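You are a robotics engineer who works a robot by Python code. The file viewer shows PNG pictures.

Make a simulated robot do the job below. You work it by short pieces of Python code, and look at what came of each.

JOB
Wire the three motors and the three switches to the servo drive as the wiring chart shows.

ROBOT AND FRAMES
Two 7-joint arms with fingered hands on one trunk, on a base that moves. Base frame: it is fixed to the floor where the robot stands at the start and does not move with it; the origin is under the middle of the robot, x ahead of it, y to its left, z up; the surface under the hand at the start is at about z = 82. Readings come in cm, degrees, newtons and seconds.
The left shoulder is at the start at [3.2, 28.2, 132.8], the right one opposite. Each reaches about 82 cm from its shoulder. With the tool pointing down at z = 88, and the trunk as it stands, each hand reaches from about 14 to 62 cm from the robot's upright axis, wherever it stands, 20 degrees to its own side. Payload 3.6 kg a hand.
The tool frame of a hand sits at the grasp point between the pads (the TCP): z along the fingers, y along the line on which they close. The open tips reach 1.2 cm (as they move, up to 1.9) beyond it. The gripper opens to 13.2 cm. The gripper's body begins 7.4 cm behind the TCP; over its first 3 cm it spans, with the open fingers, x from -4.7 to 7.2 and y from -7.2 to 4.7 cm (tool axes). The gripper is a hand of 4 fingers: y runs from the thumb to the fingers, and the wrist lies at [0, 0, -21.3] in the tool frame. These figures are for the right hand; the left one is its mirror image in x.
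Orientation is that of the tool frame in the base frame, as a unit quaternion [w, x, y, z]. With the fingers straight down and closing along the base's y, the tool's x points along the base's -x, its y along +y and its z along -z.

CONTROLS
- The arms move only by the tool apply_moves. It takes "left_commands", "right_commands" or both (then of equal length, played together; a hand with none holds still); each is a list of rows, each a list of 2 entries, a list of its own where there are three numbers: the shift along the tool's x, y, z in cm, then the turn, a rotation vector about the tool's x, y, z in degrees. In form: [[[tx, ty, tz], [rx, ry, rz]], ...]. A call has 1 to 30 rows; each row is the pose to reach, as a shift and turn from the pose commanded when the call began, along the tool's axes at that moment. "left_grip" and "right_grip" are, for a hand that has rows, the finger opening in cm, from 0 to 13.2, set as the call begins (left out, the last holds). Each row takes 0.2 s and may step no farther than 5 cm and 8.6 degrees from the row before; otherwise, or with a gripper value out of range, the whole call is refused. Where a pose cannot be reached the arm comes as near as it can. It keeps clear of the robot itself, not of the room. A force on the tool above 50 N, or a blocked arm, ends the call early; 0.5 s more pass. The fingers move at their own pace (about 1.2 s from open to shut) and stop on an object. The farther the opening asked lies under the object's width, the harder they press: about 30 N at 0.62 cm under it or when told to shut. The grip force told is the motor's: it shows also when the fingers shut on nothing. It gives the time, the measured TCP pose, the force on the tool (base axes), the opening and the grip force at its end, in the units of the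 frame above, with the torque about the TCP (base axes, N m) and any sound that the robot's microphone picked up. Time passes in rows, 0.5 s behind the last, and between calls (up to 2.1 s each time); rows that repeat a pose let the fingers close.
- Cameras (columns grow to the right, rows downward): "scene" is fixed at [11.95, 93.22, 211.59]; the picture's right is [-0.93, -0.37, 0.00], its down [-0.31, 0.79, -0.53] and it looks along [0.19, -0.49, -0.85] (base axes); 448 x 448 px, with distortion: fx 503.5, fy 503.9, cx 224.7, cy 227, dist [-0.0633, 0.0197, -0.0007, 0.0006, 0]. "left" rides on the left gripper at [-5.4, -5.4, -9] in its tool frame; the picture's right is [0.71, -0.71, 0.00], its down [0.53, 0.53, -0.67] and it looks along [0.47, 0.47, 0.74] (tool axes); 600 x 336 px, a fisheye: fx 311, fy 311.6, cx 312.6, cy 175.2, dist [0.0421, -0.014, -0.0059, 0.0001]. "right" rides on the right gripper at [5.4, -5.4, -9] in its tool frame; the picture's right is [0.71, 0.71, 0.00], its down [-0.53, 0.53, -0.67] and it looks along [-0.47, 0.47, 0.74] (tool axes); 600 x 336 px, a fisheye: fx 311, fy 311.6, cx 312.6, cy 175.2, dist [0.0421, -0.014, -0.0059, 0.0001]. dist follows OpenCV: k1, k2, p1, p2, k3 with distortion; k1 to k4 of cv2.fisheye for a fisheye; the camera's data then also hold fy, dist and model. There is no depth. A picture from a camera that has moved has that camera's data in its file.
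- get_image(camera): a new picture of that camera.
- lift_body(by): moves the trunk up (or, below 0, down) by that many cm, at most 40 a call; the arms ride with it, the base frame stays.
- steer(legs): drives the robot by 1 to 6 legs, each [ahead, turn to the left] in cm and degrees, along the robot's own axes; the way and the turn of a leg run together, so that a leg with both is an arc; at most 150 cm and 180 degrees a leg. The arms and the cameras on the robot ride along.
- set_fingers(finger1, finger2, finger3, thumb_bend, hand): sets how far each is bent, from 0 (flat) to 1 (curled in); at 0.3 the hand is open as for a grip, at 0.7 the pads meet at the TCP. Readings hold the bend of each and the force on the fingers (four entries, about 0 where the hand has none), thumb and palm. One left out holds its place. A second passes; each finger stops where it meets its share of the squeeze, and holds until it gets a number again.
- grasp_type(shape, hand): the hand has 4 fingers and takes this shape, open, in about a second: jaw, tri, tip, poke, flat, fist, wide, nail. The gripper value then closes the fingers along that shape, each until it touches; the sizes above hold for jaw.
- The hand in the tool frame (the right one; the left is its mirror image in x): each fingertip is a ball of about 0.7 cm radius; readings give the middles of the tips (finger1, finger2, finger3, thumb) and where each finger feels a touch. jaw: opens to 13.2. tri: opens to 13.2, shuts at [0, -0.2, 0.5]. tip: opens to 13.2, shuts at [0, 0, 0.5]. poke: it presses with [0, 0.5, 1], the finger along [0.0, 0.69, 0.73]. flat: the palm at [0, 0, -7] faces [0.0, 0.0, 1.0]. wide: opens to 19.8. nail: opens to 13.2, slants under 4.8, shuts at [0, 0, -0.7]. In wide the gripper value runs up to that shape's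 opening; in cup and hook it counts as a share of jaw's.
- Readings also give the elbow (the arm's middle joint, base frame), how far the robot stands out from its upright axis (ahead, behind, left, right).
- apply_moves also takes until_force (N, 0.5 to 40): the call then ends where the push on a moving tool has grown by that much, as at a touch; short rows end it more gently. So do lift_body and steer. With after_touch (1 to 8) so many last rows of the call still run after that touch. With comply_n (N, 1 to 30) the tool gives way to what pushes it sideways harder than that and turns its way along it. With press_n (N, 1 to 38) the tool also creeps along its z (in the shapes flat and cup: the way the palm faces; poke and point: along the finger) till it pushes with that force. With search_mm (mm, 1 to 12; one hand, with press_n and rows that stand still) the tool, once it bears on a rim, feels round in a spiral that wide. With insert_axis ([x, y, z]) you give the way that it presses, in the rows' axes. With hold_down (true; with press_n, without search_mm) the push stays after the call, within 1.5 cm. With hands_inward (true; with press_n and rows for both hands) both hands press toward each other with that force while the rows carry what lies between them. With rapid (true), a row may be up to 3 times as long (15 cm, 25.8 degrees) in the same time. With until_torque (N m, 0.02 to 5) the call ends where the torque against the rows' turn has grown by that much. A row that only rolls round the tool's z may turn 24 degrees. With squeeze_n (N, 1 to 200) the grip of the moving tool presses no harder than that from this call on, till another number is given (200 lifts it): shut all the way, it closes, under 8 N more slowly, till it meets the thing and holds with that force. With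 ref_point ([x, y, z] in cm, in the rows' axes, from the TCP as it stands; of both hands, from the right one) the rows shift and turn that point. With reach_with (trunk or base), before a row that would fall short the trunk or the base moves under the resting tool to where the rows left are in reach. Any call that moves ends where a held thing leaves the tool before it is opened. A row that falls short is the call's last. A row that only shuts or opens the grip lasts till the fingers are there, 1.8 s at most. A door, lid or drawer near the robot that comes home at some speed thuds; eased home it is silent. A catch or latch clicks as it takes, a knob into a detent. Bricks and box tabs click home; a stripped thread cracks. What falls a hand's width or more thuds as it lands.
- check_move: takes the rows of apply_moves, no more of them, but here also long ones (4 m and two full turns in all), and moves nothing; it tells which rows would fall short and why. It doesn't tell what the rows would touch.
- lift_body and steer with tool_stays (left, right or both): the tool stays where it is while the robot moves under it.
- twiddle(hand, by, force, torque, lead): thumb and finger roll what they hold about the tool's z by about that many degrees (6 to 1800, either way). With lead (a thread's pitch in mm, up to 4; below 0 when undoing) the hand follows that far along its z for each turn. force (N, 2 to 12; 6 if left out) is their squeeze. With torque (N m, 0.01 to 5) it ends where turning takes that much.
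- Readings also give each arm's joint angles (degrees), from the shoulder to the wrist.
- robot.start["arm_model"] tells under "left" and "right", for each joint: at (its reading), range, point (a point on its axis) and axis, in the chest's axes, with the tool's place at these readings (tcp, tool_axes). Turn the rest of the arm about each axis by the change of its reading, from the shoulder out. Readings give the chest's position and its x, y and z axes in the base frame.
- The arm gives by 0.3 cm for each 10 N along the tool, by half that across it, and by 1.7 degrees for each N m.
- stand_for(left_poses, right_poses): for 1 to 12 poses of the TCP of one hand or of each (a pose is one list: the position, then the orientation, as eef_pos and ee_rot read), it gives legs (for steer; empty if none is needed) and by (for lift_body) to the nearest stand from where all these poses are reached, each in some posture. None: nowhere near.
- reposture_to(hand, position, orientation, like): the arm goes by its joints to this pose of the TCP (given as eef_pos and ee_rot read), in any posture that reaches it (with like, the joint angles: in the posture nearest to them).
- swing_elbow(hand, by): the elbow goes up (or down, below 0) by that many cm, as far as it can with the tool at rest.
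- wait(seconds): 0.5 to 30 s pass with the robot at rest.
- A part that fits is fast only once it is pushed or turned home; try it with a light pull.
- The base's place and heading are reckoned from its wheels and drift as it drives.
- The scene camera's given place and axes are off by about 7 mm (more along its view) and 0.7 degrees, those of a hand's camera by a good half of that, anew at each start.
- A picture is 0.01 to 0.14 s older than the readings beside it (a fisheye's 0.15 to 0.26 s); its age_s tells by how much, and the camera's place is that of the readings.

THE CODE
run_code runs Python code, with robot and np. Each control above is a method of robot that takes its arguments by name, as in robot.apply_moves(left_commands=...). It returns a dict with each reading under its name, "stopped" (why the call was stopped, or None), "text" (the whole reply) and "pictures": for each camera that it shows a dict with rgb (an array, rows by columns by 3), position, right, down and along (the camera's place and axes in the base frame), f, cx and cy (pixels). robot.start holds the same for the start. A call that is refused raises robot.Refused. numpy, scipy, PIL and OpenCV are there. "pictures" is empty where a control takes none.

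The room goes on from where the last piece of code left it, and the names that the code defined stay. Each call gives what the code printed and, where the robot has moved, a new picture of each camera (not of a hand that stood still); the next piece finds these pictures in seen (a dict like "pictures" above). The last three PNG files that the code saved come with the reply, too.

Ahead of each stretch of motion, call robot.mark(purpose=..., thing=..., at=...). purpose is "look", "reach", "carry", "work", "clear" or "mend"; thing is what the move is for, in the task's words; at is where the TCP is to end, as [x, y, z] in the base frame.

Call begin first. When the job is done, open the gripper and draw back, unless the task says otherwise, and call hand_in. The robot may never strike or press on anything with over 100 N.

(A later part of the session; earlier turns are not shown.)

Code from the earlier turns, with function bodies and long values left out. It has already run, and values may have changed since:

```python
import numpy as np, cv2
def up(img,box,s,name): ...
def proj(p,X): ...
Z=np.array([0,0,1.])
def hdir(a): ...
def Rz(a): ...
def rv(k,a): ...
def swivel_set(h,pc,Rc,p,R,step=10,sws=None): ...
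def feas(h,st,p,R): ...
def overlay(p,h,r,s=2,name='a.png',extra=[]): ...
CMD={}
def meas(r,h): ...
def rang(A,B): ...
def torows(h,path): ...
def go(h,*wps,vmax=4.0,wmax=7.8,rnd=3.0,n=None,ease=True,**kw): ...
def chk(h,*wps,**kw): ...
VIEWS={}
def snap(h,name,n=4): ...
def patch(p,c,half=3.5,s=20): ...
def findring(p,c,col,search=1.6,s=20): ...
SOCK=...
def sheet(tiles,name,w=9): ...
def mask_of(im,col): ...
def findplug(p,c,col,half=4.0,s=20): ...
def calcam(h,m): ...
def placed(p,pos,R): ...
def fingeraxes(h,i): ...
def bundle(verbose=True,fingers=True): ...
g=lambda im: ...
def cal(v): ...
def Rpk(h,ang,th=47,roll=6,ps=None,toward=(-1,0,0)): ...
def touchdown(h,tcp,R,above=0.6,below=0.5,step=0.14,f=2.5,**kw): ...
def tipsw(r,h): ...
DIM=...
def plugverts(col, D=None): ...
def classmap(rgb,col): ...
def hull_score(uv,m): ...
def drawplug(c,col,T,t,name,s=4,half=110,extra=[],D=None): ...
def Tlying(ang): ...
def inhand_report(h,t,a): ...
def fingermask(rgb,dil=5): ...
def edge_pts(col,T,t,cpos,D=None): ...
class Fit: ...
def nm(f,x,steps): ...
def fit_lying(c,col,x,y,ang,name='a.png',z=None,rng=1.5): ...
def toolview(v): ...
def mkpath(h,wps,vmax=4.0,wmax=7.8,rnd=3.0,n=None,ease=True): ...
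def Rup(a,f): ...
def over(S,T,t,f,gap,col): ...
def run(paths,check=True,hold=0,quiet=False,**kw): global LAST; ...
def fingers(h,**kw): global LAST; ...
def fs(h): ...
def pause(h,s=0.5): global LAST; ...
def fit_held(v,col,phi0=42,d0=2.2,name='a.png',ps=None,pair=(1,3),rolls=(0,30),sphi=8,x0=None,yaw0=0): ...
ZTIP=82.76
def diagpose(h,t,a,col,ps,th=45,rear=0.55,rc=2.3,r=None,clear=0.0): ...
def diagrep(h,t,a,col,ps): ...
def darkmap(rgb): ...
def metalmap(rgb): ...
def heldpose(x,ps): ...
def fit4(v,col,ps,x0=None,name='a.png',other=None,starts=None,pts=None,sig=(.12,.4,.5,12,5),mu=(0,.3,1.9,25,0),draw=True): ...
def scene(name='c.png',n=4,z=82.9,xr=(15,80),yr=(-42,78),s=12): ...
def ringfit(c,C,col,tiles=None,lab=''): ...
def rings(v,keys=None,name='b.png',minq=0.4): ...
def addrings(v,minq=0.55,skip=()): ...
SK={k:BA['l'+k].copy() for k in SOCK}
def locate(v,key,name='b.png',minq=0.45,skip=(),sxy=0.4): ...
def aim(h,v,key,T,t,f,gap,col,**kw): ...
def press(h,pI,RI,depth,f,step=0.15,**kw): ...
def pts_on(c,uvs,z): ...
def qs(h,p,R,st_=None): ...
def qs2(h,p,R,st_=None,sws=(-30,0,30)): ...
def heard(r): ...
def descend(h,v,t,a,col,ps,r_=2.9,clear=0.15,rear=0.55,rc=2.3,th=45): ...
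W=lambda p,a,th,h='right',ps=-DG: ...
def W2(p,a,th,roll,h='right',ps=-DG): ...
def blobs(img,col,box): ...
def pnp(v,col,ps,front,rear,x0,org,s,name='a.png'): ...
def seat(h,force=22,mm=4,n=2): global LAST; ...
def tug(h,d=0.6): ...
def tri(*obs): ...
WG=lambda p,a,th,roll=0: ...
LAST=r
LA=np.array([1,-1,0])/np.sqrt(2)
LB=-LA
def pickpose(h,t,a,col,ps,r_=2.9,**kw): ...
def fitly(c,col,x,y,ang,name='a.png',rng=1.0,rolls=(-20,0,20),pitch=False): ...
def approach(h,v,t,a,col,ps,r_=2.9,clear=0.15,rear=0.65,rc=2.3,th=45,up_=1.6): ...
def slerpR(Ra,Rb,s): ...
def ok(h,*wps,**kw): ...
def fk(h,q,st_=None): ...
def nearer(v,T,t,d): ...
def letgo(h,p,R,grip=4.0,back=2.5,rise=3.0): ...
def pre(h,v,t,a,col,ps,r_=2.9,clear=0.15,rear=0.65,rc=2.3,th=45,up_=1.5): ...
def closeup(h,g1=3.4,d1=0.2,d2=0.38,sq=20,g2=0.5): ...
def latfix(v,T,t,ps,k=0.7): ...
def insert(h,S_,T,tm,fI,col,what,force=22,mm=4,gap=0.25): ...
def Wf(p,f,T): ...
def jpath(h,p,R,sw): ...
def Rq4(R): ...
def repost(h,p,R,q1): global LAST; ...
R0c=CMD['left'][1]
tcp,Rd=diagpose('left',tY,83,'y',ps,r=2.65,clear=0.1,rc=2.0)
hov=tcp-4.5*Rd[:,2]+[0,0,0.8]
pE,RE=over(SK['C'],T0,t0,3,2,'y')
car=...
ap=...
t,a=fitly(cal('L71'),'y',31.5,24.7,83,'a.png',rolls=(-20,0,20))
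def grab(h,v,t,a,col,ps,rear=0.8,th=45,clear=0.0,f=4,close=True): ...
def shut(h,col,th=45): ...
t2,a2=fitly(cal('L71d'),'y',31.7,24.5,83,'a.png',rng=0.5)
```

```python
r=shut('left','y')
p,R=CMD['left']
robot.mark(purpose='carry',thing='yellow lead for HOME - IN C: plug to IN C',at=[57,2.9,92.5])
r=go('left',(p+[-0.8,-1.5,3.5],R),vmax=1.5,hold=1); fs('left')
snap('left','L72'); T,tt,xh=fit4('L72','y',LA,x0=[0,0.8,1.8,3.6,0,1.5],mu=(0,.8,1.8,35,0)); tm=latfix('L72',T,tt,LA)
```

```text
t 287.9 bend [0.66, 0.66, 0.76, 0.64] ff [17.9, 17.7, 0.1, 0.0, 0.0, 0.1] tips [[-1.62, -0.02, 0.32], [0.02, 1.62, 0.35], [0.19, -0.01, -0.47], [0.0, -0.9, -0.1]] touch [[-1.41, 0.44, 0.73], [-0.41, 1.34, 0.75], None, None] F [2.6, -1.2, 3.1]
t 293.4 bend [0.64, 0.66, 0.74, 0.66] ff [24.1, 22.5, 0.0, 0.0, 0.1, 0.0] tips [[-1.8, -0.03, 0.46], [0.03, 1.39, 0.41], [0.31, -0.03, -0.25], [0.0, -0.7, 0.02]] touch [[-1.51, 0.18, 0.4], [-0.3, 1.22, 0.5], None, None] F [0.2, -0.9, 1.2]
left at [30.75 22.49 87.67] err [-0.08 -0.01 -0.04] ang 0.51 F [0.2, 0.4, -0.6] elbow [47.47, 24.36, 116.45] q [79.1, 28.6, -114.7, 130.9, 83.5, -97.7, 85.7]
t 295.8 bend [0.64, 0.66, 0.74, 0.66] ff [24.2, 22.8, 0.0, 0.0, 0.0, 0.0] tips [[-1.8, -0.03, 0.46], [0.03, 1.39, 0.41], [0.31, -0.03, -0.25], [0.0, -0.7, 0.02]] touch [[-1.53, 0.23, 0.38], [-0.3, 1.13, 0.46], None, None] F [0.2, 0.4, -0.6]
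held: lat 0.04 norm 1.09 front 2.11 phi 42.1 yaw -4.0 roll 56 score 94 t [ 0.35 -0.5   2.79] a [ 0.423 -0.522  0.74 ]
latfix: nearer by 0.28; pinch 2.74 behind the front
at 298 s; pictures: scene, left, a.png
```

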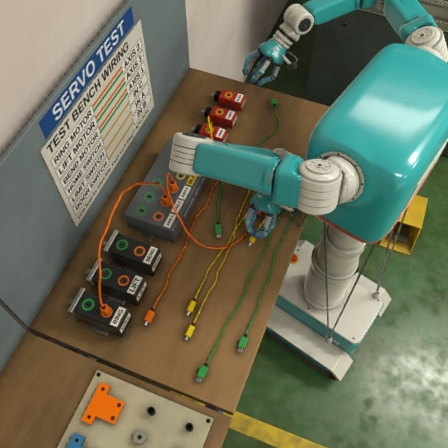

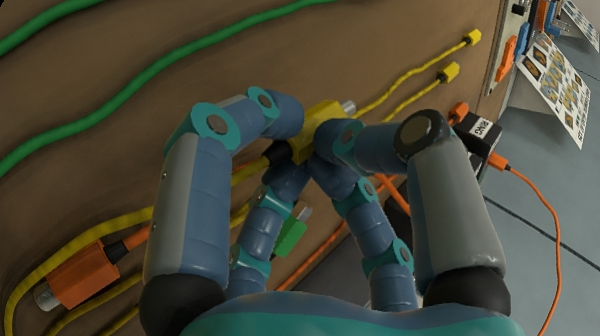

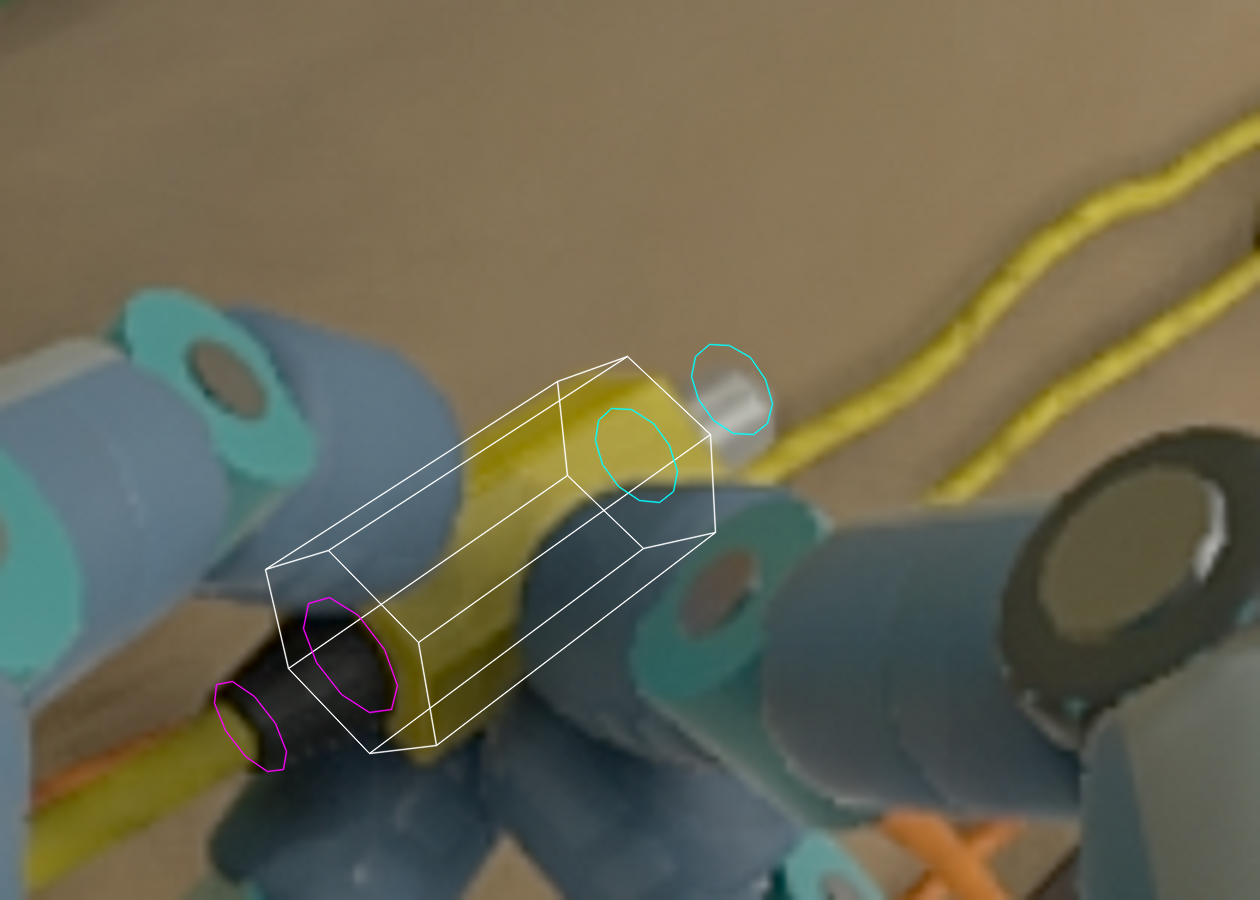

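```python
p,R=CMD['left']; fI=3; Tn=heldpose([0,0.9,1.9,4.0,0,0],LA)[0]
pE,RE=over(SK['C']+[0.1,0.2,0],Tn,tm,fI,2.0,'y')
car=[(np.array([35,15,97.]),slerpR(R,Rup(Tn[:,2],-97),0.2)),(np.array([46,3,116.]),slerpR(R,Rup(Tn[:,2],-80),0.9)),Wf([57,-5,124],-45,Tn),Wf([60,0,119],5,Tn),(pE,RE)]
print(ok('left',*car,(pE-[0,0,3.5],RE)))
r=go('left',*car[:4],vmax=3.2,wmax=6.5); fs('left'); heard(r)
```

```text
every row is in reach
left at [5.9990e+01 1.0000e-01 1.1891e+02] err [-0.01  0.1  -0.09] ang 0.25 F [1.7, -0.8, -0.9] elbow [45.45, 28.05, 136.87] q [109.2, 45.4, -82.3, 103.1, 74.0, -91.4, 144.8]
t 307.8 bend [0.64, 0.67, 0.74, 0.66] ff [24.3, 25.8, 0.1, 0.1, 0.0, 0.0] tips [[-1.8, -0.03, 0.46], [0.0, 1.31, 0.42], [0.31, -0.03, -0.25], [0.0, -0.7, 0.02]] touch [[-1.52, 0.1, 0.53], [-0.35, 1.09, 0.64], None, None] F [1.7, -0.8, -0.9]
at 308 s; pictures: scene, left
```

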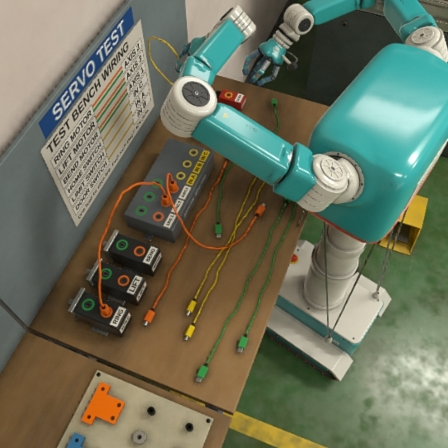

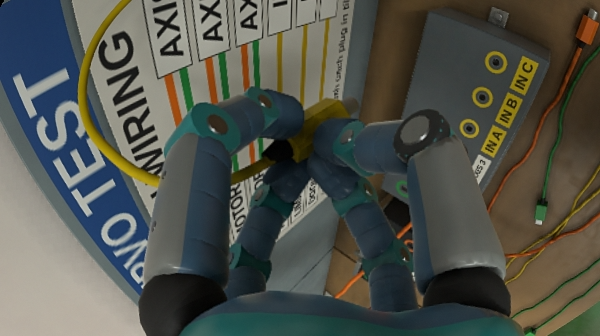

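```python
r=go('left',(pE+[1.5,0,8],RE),(pE,RE),vmax=3.2,wmax=6,hold=1); fs('left'); heard(r)
snap('left','L73'); T,tt,xh=fit4('L73','y',LA,x0=[0,0.85,1.9,4.0,0,1.5],mu=(0,.8,1.8,38,0)); tm=latfix('L73',T,tt,LA)
p,R,S_=aim('left','L73','C',T,tm,fI,0.4,'y',sxy=0.8,skip=('o2','o3','HOME'))
```

```text
left at [56.31  3.43 94.38] err [-0.35  0.13 -0.12] ang 0.37 F [-0.6, -0.2, 0.5] elbow [47.64, 29.87, 119.6] q [77.8, 40.0, -89.4, 114.5, 39.6, -89.8, 160.3]
t 313.0 bend [0.64, 0.67, 0.74, 0.66] ff [24.5, 26.3, 0.1, 0.0, 0.0, 0.1] tips [[-1.8, -0.03, 0.46], [0.0, 1.31, 0.42], [0.31, -0.03, -0.25], [0.0, -0.7, 0.02]] touch [[-1.55, 0.2, 0.52], [-0.28, 1.1, 0.6], None, None] F [-0.6, -0.2, 0.5]
held: lat 0.06 norm 1.13 front 2.18 phi 45.9 yaw -6.4 roll 76 score 102 t [ 0.42 -0.68  2.82] a [ 0.426 -0.584  0.691]
latfix: nearer by 0.39; pinch 2.81 behind the front
C off [0.02 0.5  0.  ] r 1.309 0.913 q 0.89
shift [ 0.05  0.53 -0.05] cost 0.3
tip - socket [-0.57 -0.45  1.85] tilt 8.5 [-5.5 -6.3]
at 314 s; pictures: scene, left, a.png, b.png
```

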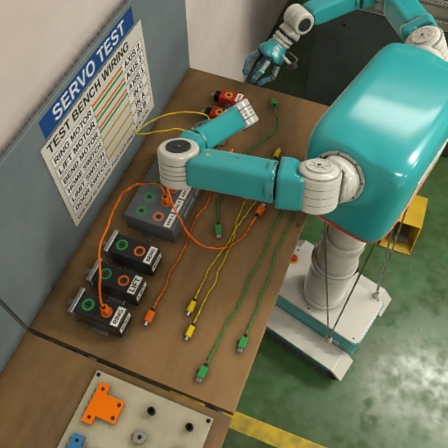

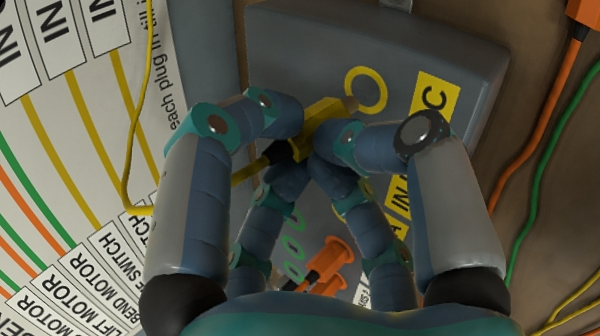

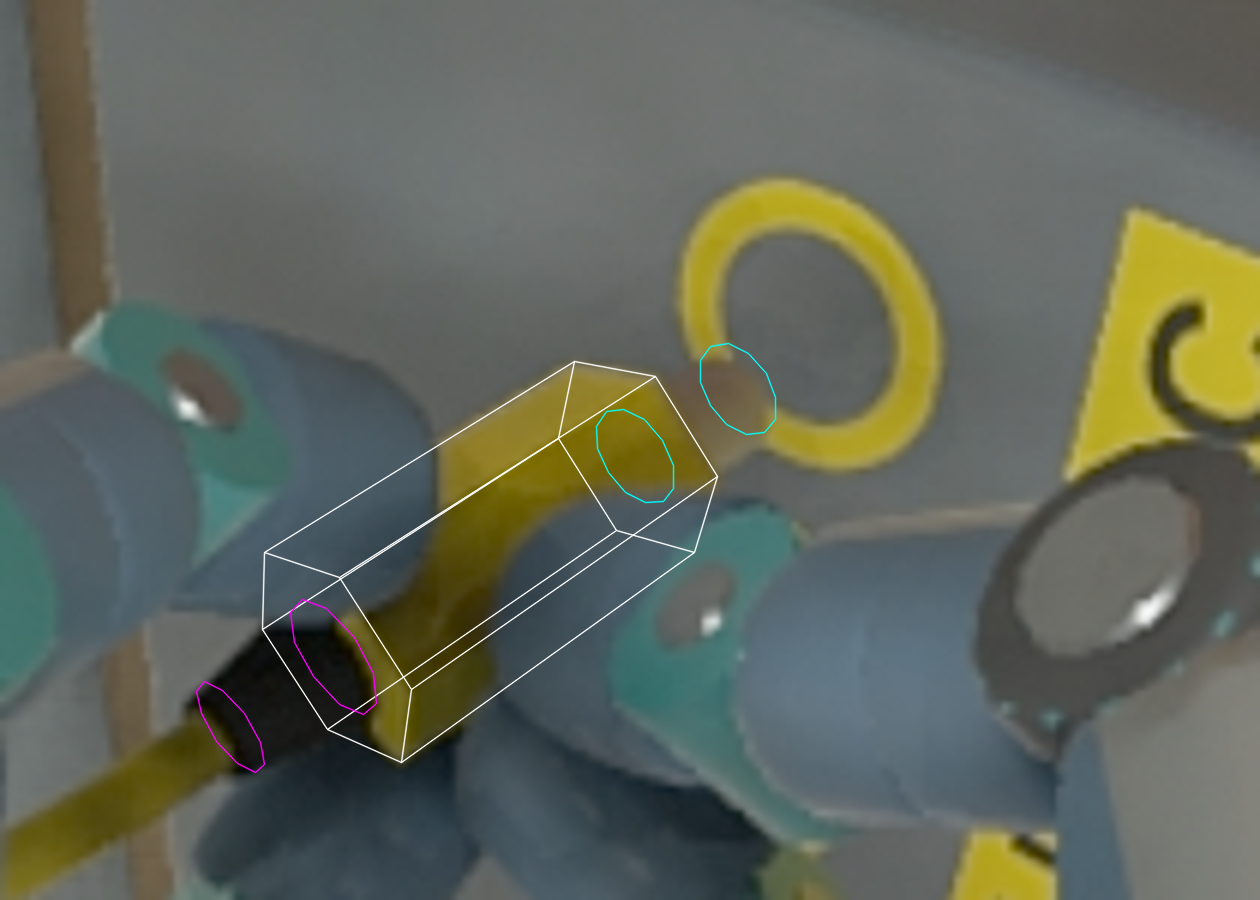

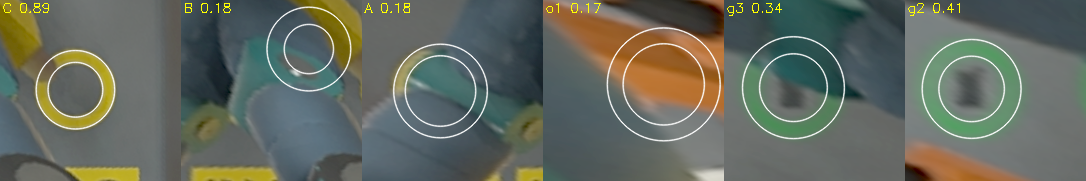

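```python
def fit5(v,col,ps,x0,name='a.png',sl=0.04,rolls=None,phis=(0,),draw=True,ymu=0,ysig=5):
    V=VIEWS[v]; c=toolview(v); F=Fit(c,col); dm=darkmap(c['rgb'])*(~fingermask(c['rgb'],1)); VV=plugverts(col)
    ps=np.array(ps,float); lat=np.cross(Z,ps); tp=V['tips']; m=tp[np.argsort(tp@ps)[:2]].mean(0)
    def geo(T,t):
        a=T[:,2]; q=t+a*((m-t)@a); return (q-m)@lat,(q-m)@np.cross(a,lat),(t-m)@a
    def tot(x,sg):
        T,t=heldpose(x,ps); l,n,b=geo(T,t)
        s=1.5*((l/sl)**2+(n/0.3)**2+((b-2.4)/0.5)**2+((x[4]*10-ymu)/ysig)**2+((x[3]*10-33)/15)**2)
        if sg is None: s-=hull_score(proj(c,VV[0]@T.T+t),F.m)/20
        else: s-=F.score(T,t,sg)
        return s-hull_score(proj(c,VV[2]@T.T+t),dm)/14
    cands=[]
    for dp in phis:
        x=np.array(x0,float); x[3]+=dp/10
        xs,_=nm(lambda x:tot(x,None),x,[.08,.2,.2,.8,.5,.3])
        for ro in (rolls or ((0,20,40) if col!='g' else (0,-20,20))):
            x=xs.copy(); x[5]=(x0[5] if col=='g' else 0)+ro/20; x,fv=nm(lambda x:tot(x,2.0),x,[.06,.12,.15,.3,.3,.3]); cands.append(nm(lambda x:tot(x,0.8),x,[.04,.08,.1,.2,.2,.2]))
    x,fv=min(cands,key=lambda c:c[1]); T,t=heldpose(x,ps)
    if draw: drawplug(c,col,T,t,name,s=6,half=75)
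    print('held: phi %.1f yaw %.1f roll %.0f score %.0f'%(x[3]*10,x[4]*10,x[5]*20,-fv),'pinch lat %.2f norm %.2f behind front %.2f'%geo(T,t),'tip',(t+T[:,2]*DIM[col]['pin']).round(2))
    return T,t,x
print((tm+1.2*T[:,2]).round(2))
T,tt,xh=fit5('L73','y',LA,[-0.15,0.85,1.8,4.2,0,1.5],phis=(-8,0,6))
up(g(VIEWS['L73']['rgb']),(250,60,400,190),8,'b.png')
```

```text
[ 0.8  -1.55  3.37]
held: phi 44.1 yaw -4.2 roll 15 score 92 pinch lat 0.00 norm 0.05 behind front 2.68 tip [ 0.78 -1.44  3.25]
at 314 s; pictures: a.png, b.png
```

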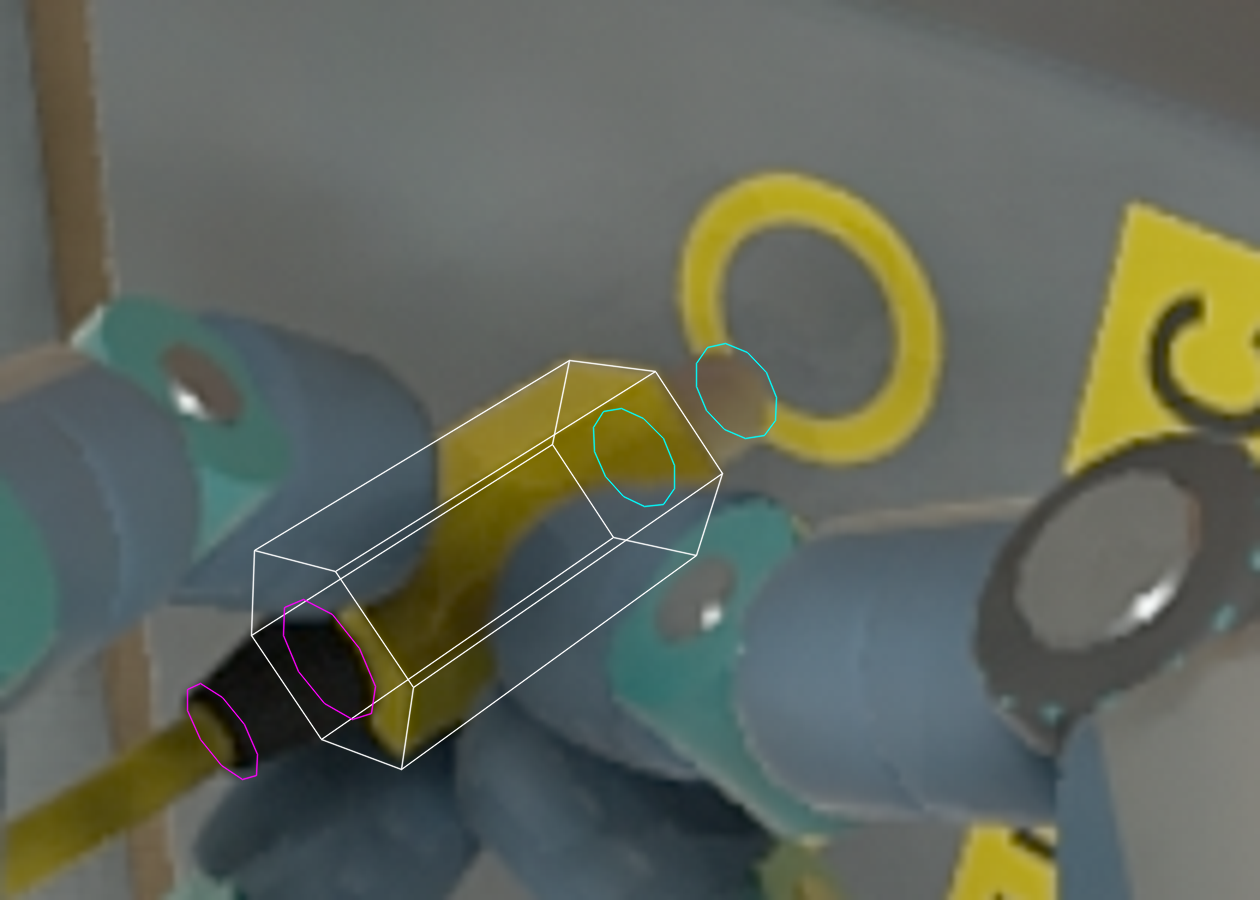

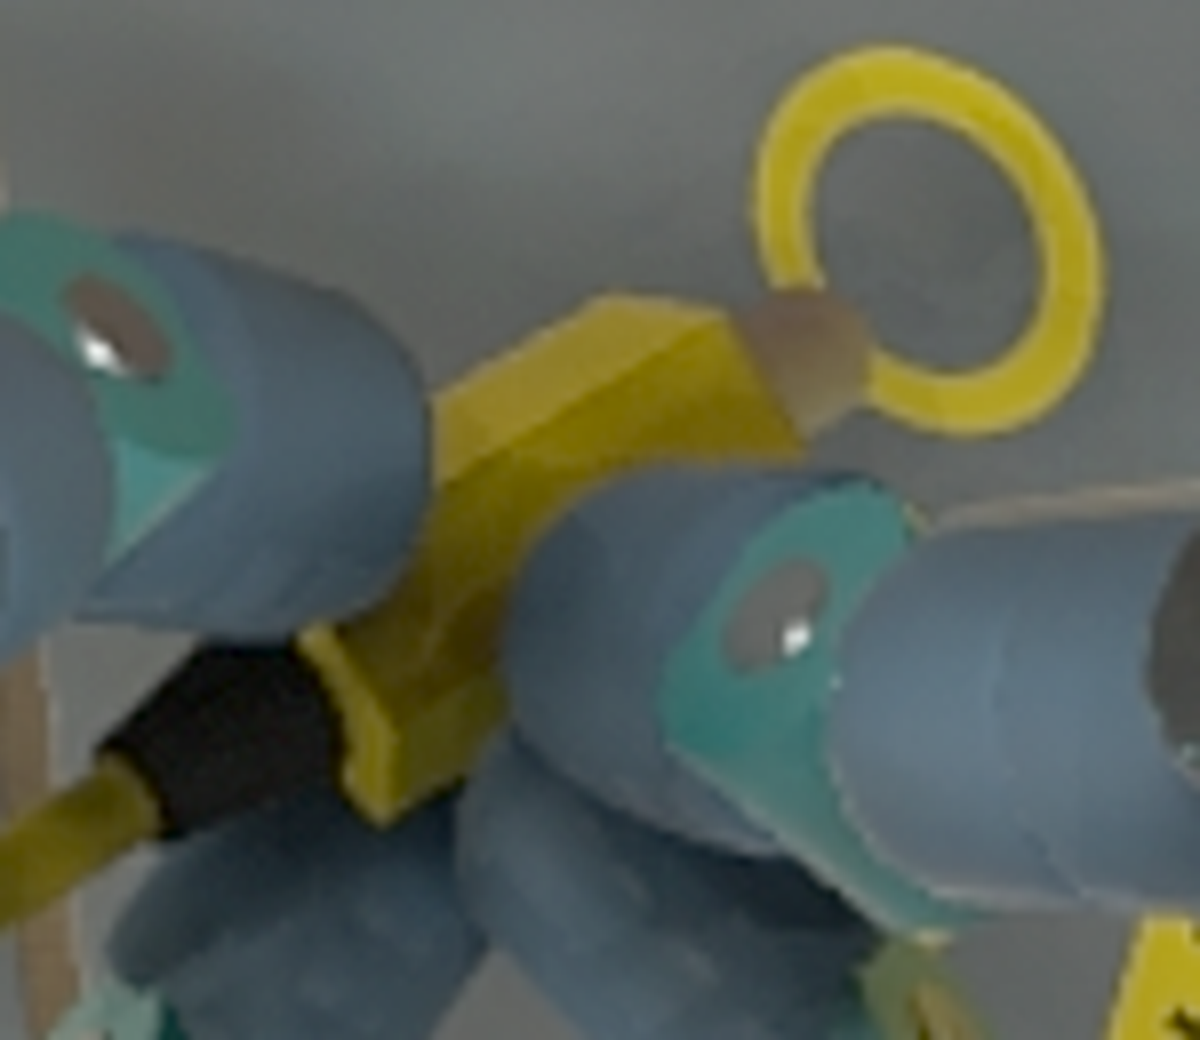

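```python
fI=-3
p,R,S_=aim('left','L73','C',T,tt,fI,0.4,'y',sxy=0.8,skip=('o2','o3','HOME','g3','g2'))
r=insert('left',S_,T,tt,fI,'y','yellow plug into IN C'); print(r['left_joint angles'])
if 'snap' in r['text'] or 'click' in r['text']: p,R=tug('left',0.6)
```

```text
C off [0.02 0.5  0.  ] r 1.309 0.913 q 0.89
shift [ 0.05  0.53 -0.05] cost 0.3
tip - socket [-0.57 -0.39  2.  ] tilt 5.6 [-3.9 -4.1]
[56.64  3.62 91.2 ] moved [-0.24 -0.08 -1.46] stopped stopped in row 2 (left hand): it sank and bears again, or is held from two sides; the commanded pose is now the measured one
t 319.1 bend [0.63, 0.67, 0.74, 0.66] ff [24.6, 24.4, 0.0, 0.0, 0.0, 0.0] tips [[-1.8, -0.03, 0.46], [0.0, 1.32, 0.4], [0.31, -0.03, -0.25], [0.0, -0.7, 0.02]] touch [[-1.51, 0.29, 0.54], [-0.29, 1.09, 0.68], None, None] F [-1.9, 0.1, 4.1]
HEARD heard: snap
[71.1, 39.2, -93.8, 115.3, 20.8, -89.2, 154.8]
tug: rose 0.14 F [-2.5, -0.9, -0.1] ff [25.2, 25.8, 0.0, 0.1, 0.0, 0.0]
at 320 s; pictures: scene, left, b.png
```

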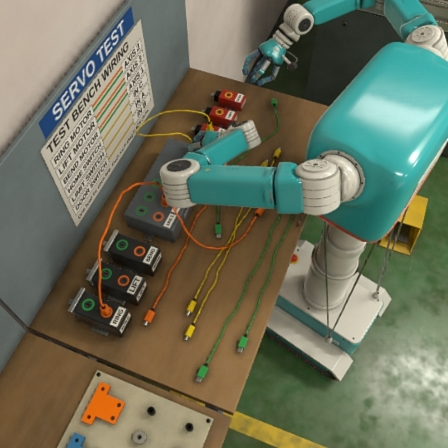

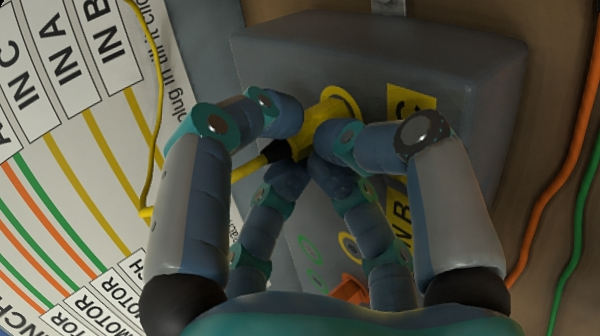

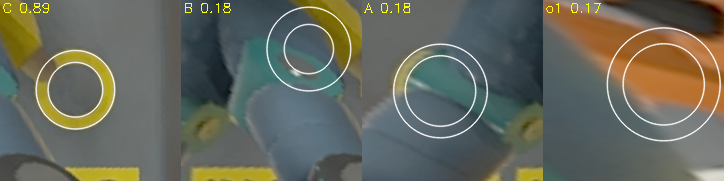

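```python
def tug(h,d=0.8):
    p,R=CMD[h]; r=run({h:[(p+[0,0,d*0.7],R),(p+[0,0,d],R),(p+[0,0,d],R)]},quiet=True); pm,_=meas(r,h)
    print('tug: rose %.2f'%(pm[2]-p[2]),'F',r[h+'_contact_force'],'ff',r[h+'_finger forces'],[l for l in r['text'].split('\n') if 'mean' in l]); heard(r); return p,R
print(CMD['left'][0],p)
r=run({'left':[(p+[0,0,0.95],R)]*3}); print([l for l in r['text'].split('\n') if 'mean' in l]); fs('left'); heard(r)
```

```text
[56.64  3.62 91.8 ] [56.64  3.62 91.2 ]
left at [56.74  3.65 91.63] err [ 0.1   0.03 -0.52] ang 0.75 F [-3.3, -1.0, -3.9] elbow [47.22, 31.39, 115.08] q [68.4, 39.7, -90.1, 115.7, 20.4, -90.2, 151.4]
['left_mean force: [-2.61, -0.96, -4.16]', 'right_mean force: [0.31, -0.09, 0.36]']
t 320.8 bend [0.63, 0.67, 0.74, 0.66] ff [25.8, 27.3, 0.0, 0.0, 0.1, 0.0] tips [[-1.8, -0.03, 0.46], [-0.04, 1.19, 0.4], [0.31, -0.03, -0.25], [-0.02, -0.76, 0.1]] touch [[-1.53, 0.22, 0.48], [-0.35, 1.07, 0.67], None, None] F [-3.3, -1.0, -3.9]
at 321 s; pictures: scene, left
```

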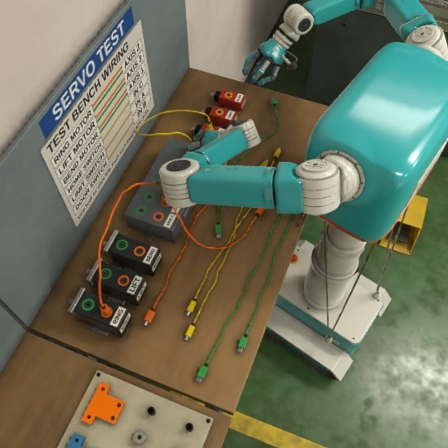

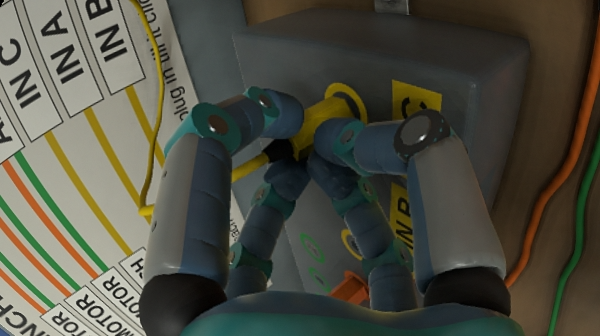

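```python
robot.mark(purpose='clear',thing='yellow plug in IN C',at=[46,6,99])
w=letgo('left',p+[0,0,0.25],R,grip=3.6)
r=go('left',w,(np.array([48,5,98.]),R),vmax=3.2); fs('left'); heard(r)
snap('left','L74',3); up(g(VIEWS['L74']['rgb']),(0,0,600,336),2,'a.png'); snap('right','R74',3); up(g(VIEWS['R74']['rgb']),(0,0,600,336),2,'b.png')
```

```text
t 322.0 bend [0.59, 0.59, 0.61, 0.59] ff [0.1, 0.0, 0.0, 0.0, 0.1, 0.0] tips [[-2.57, 0.1, 0.48], [-0.01, 2.47, 0.46], [2.13, 0.01, 0.41], [-0.09, -2.25, 0.54]] touch None F [0.1, 0.8, -0.3]
left at [48.17  4.94 97.8 ] err [ 0.17 -0.06 -0.2 ] ang 0.16 F [0.8, -0.1, -0.4] elbow [47.13, 30.32, 115.83] q [71.2, 38.5, -86.6, 135.9, 25.9, -111.0, 157.9]
t 323.6 bend [0.59, 0.59, 0.6, 0.59] ff [0.0, 0.0, 0.0, 0.0, 0.0, 0.1] tips [[-2.43, 0.04, 0.49], [-0.01, 2.47, 0.46], [2.49, 0.0, 0.57], [0.02, -2.37, 0.5]] touch None F [0.8, -0.1, -0.4]
at 324 s; pictures: scene, left, a.png, b.png
```

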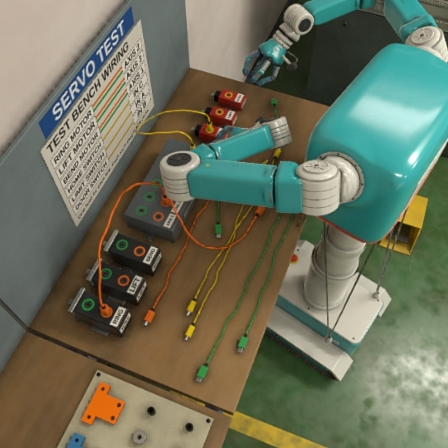

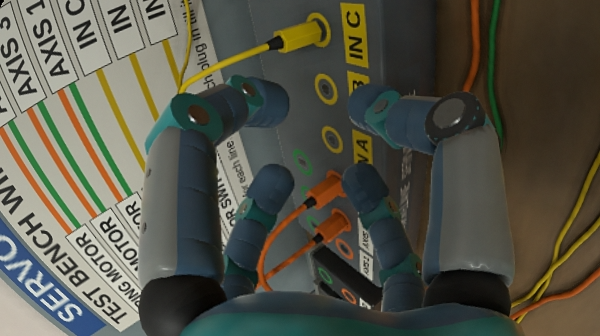

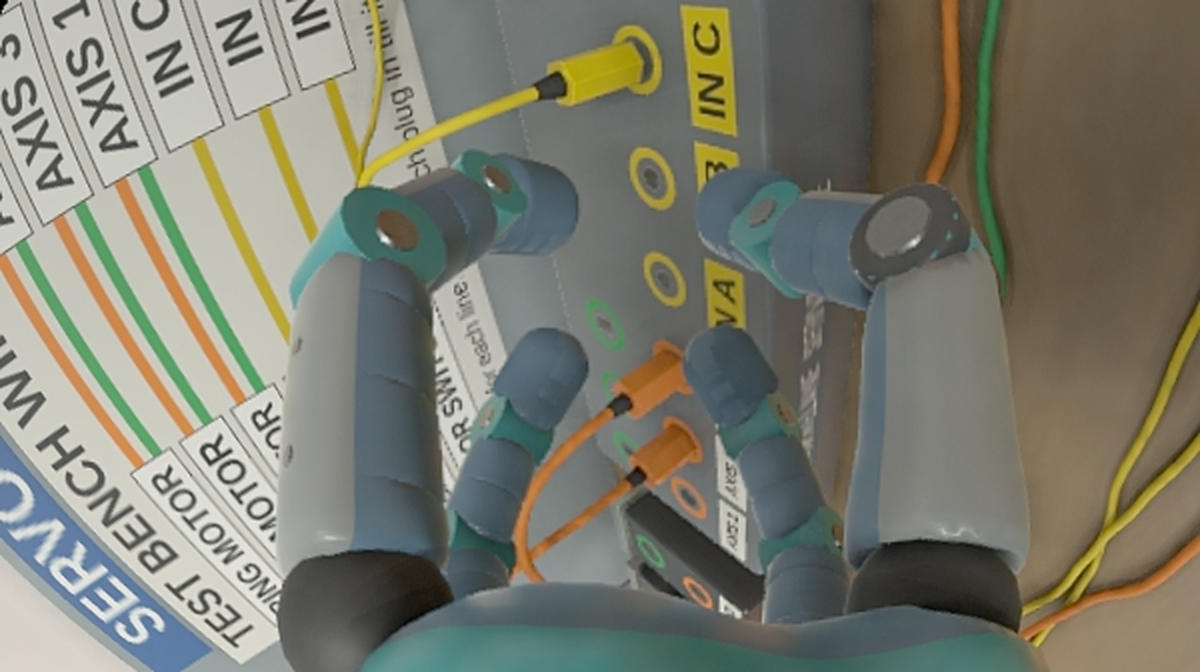

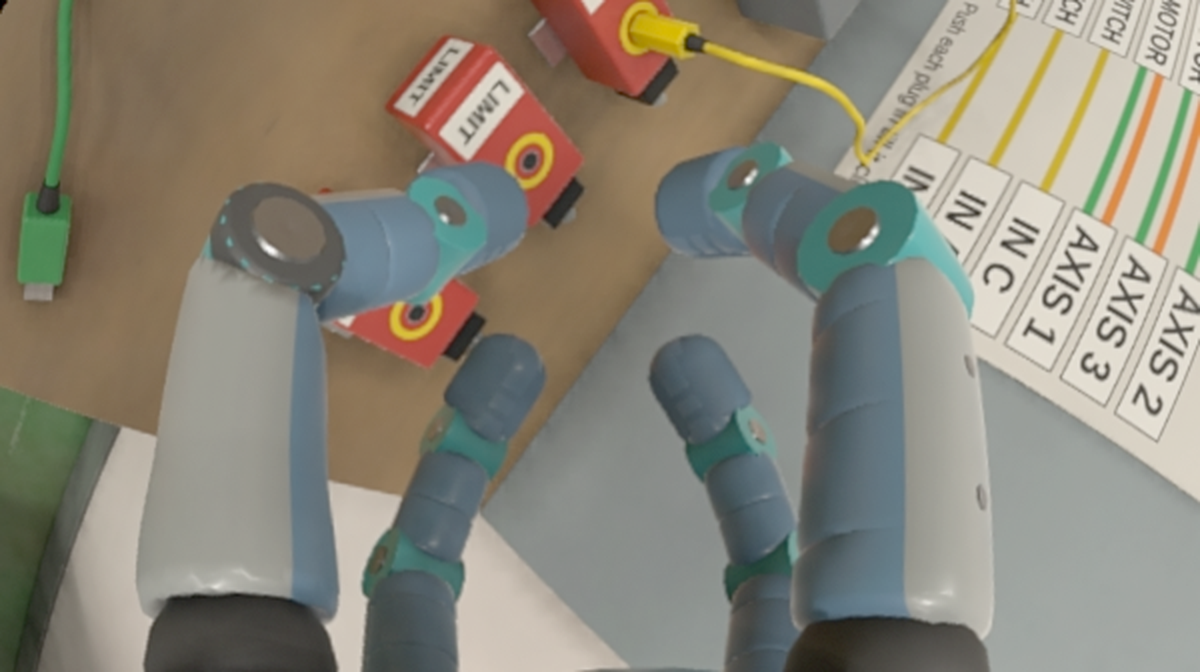

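```python
def seated(v,key,name='b.png',S=None):
    c=cal(v); col=SOCK[key][1]; F=Fit(c,col); S=SK[key] if S is None else S
    def pose(x): return np.array([[1,0,0],[0,-1,0],[0,0,-1.]])@Rz(x[3]*20),S+x[:3]
    best=min((nm(lambda x:-F.score(*pose(x),0.8)+(x[0]**2+x[1]**2)/0.1**2,[0,0,z,ro/20],[.05,.05,.15,.3]) for z in (0,0.4,0.8) for ro in ((0,20,40) if col!='g' else (0,))),key=lambda b:b[1])
    drawplug(c,col,*pose(best[0]),name); print(key,'gap under the plug %.2f'%best[0][2],np.round(best[0][:2],2),'score %.0f'%-best[1])
Sc=locate('L74','C',sxy=0.8,skip=('C','o2','o3','HOME'),name='a.png'); seated('L74','C',S=Sc)
tO=np.array([32.7,11.2,83])+1.5*hdir(-97); R0c=CMD['left'][1]
ps=LB; tcp,Rd=diagpose('left',tO,-97,'o',ps,r=2.9,clear=0.1); hov=tcp-5.5*Rd[:,2]+[0,0,1.0]
print(qs2('left',tcp,Rd,sws=(-30,0,30)))
for ph in (2.0,4.0):
    T0,t0=heldpose([0,0.95,1.9,ph,0,0],ps)
    for f in (100,130,160): print(ph,f,qs2('left',*over(SK['oL'],T0,t0,f,0.4,'o'),sws=(0,30)))
for k,w in enumerate([[([42,12,97],0.5)],[([44,12,96],0.7)],[([40,10,94],0.4)]]):
    ap=[(np.array(p,float),slerpR(R0c,Rd,s)) for p,s in w]+[(hov,Rd)]
    print(k,ok('left',*ap,(tcp,Rd)))
```

```text
B off [0.38 0.5  0.  ] r 1.317 0.903 q 0.93
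A off [0.37 0.55 0.  ] r 1.327 0.894 q 0.76
g3 off [0.42 0.71 0.  ] r 1.658 1.076 q 0.50
shift [0.35 0.49 0.02] cost 0.5
C gap under the plug 0.31 [0.02 0.  ] score 236
d29 -30:[-13, 49, -27, 135, 64, -59, 0] 0:[11, 69, -58, 135, 61, -34, 18] 30:[57, 73, -109, 135, 17, -13, 75]
2.0 100 d46 0:[29, 79, -35, 91, 67, -96, -5] 30:[77, 87, -101, 91, 87, -74, 0]
2.0 130 d51 0:[39, 76, -43, 77, 74, -100, 17] 30:[75, 82, -99, 77, 98, -81, 18]
2.0 160 d54 0:[44, 73, -47, 63, 82, -102, 37] 30:[72, 78, -97, 63, 108, -86, 36]
4.0 100 d47 0:[39, 72, -48, 89, 52, -110, 1] 30:[75, 77, -101, 89, 74, -90, 11]
4.0 130 d54 0:[50, 65, -55, 64, 64, -114, 15]! 30:[73, 68, -98, 64, 90, -99, 19]
4.0 160 d60 0:[61, 54, -61, 25, 71, -115, 20]! 30:[68, 55, -95, 25, 100, -108, 20]
0 left hand would fall short: row 3, 4, 5, 6, 7, 8, 9, 10, 11, 12, 13, 14, 15, 16, 17 (row 3: joint 4, 7 at its end (1 is at the sho
1 left hand would fall short: row 3, 4, 5, 6, 7, 8, 9, 10, 11, 12, 13, 14, 15, 16, 17 (row 3: joint 4 at its end (1 is at the should
2 left hand would fall short: row 3, 4, 5, 6, 7, 8, 9, 10, 11, 12, 13, 14, 15, 16, 17 (row 3: joint 4 at its end (1 is at the should
at 324 s; pictures: scene, a.png, b.png
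```

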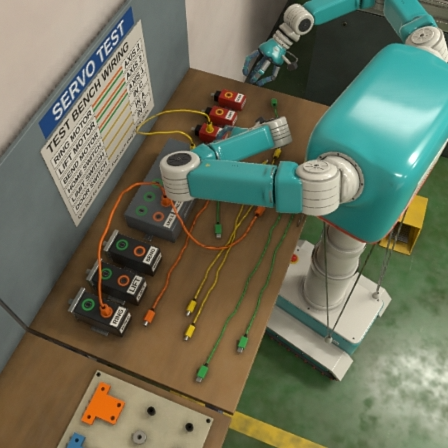

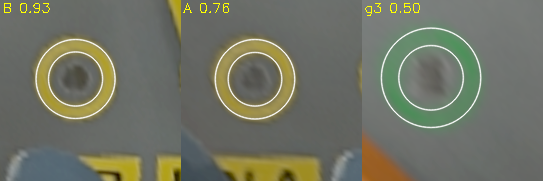

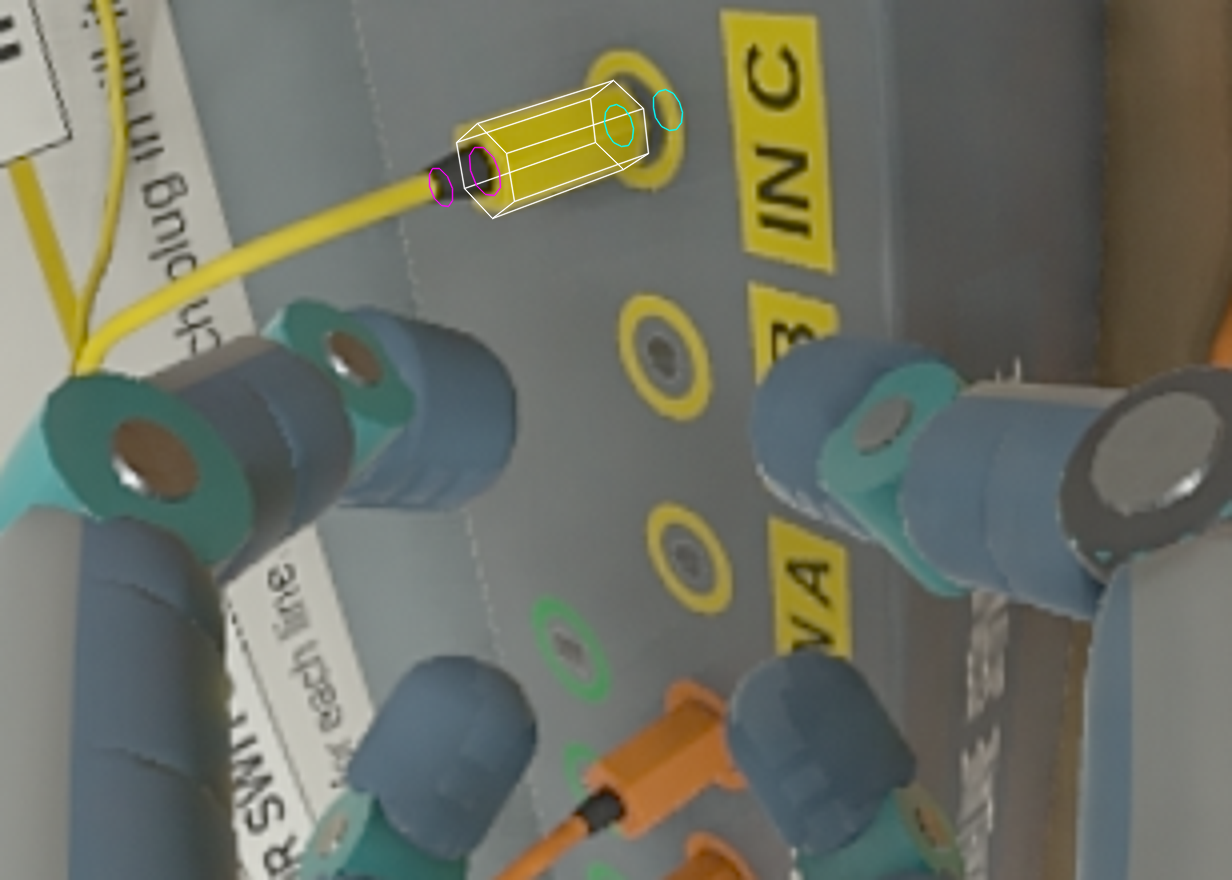

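```python
o=rings('L74',['C'],'a.png',0.2)
seated('L74','C',S=o['C'][0],name='a.png')
o=rings('R74',['HOME','LIMIT'],'c.png',0.2); seated('R74','HOME',S=o['HOME'][0] if 'HOME' in o else o['LIMIT'][0]-SK['LIMIT']+SK['HOME'],name='b.png')
o=rings('R53',['o3','A','B'],'c.png',0.2); seated('R53','o3',S=o['o3'][0],name='c.png')
```

```text
C off [0.37 0.47 0.  ] r 1.304 0.920 q 0.61
C gap under the plug -0.18 [-0.03  0.01] score 240
HOME off [ 0.07 -0.    0.  ] r 1.345 0.911 q 0.52
LIMIT off [0.11 0.05 0.  ] r 1.310 0.855 q 0.77
HOME gap under the plug 0.20 [-0.01  0.  ] score 211
o3 off [ 0.25 -0.15  0.  ] r 1.558 1.126 q 0.49
A off [ 0.25 -0.28  0.  ] r 1.415 1.027 q 0.31
B off [ 0.11 -0.13  0.  ] r 1.422 1.022 q 0.26
o3 gap under the plug 0.30 [0.03 0.04] score 178
at 324 s; pictures: a.png, b.png, c.png
```

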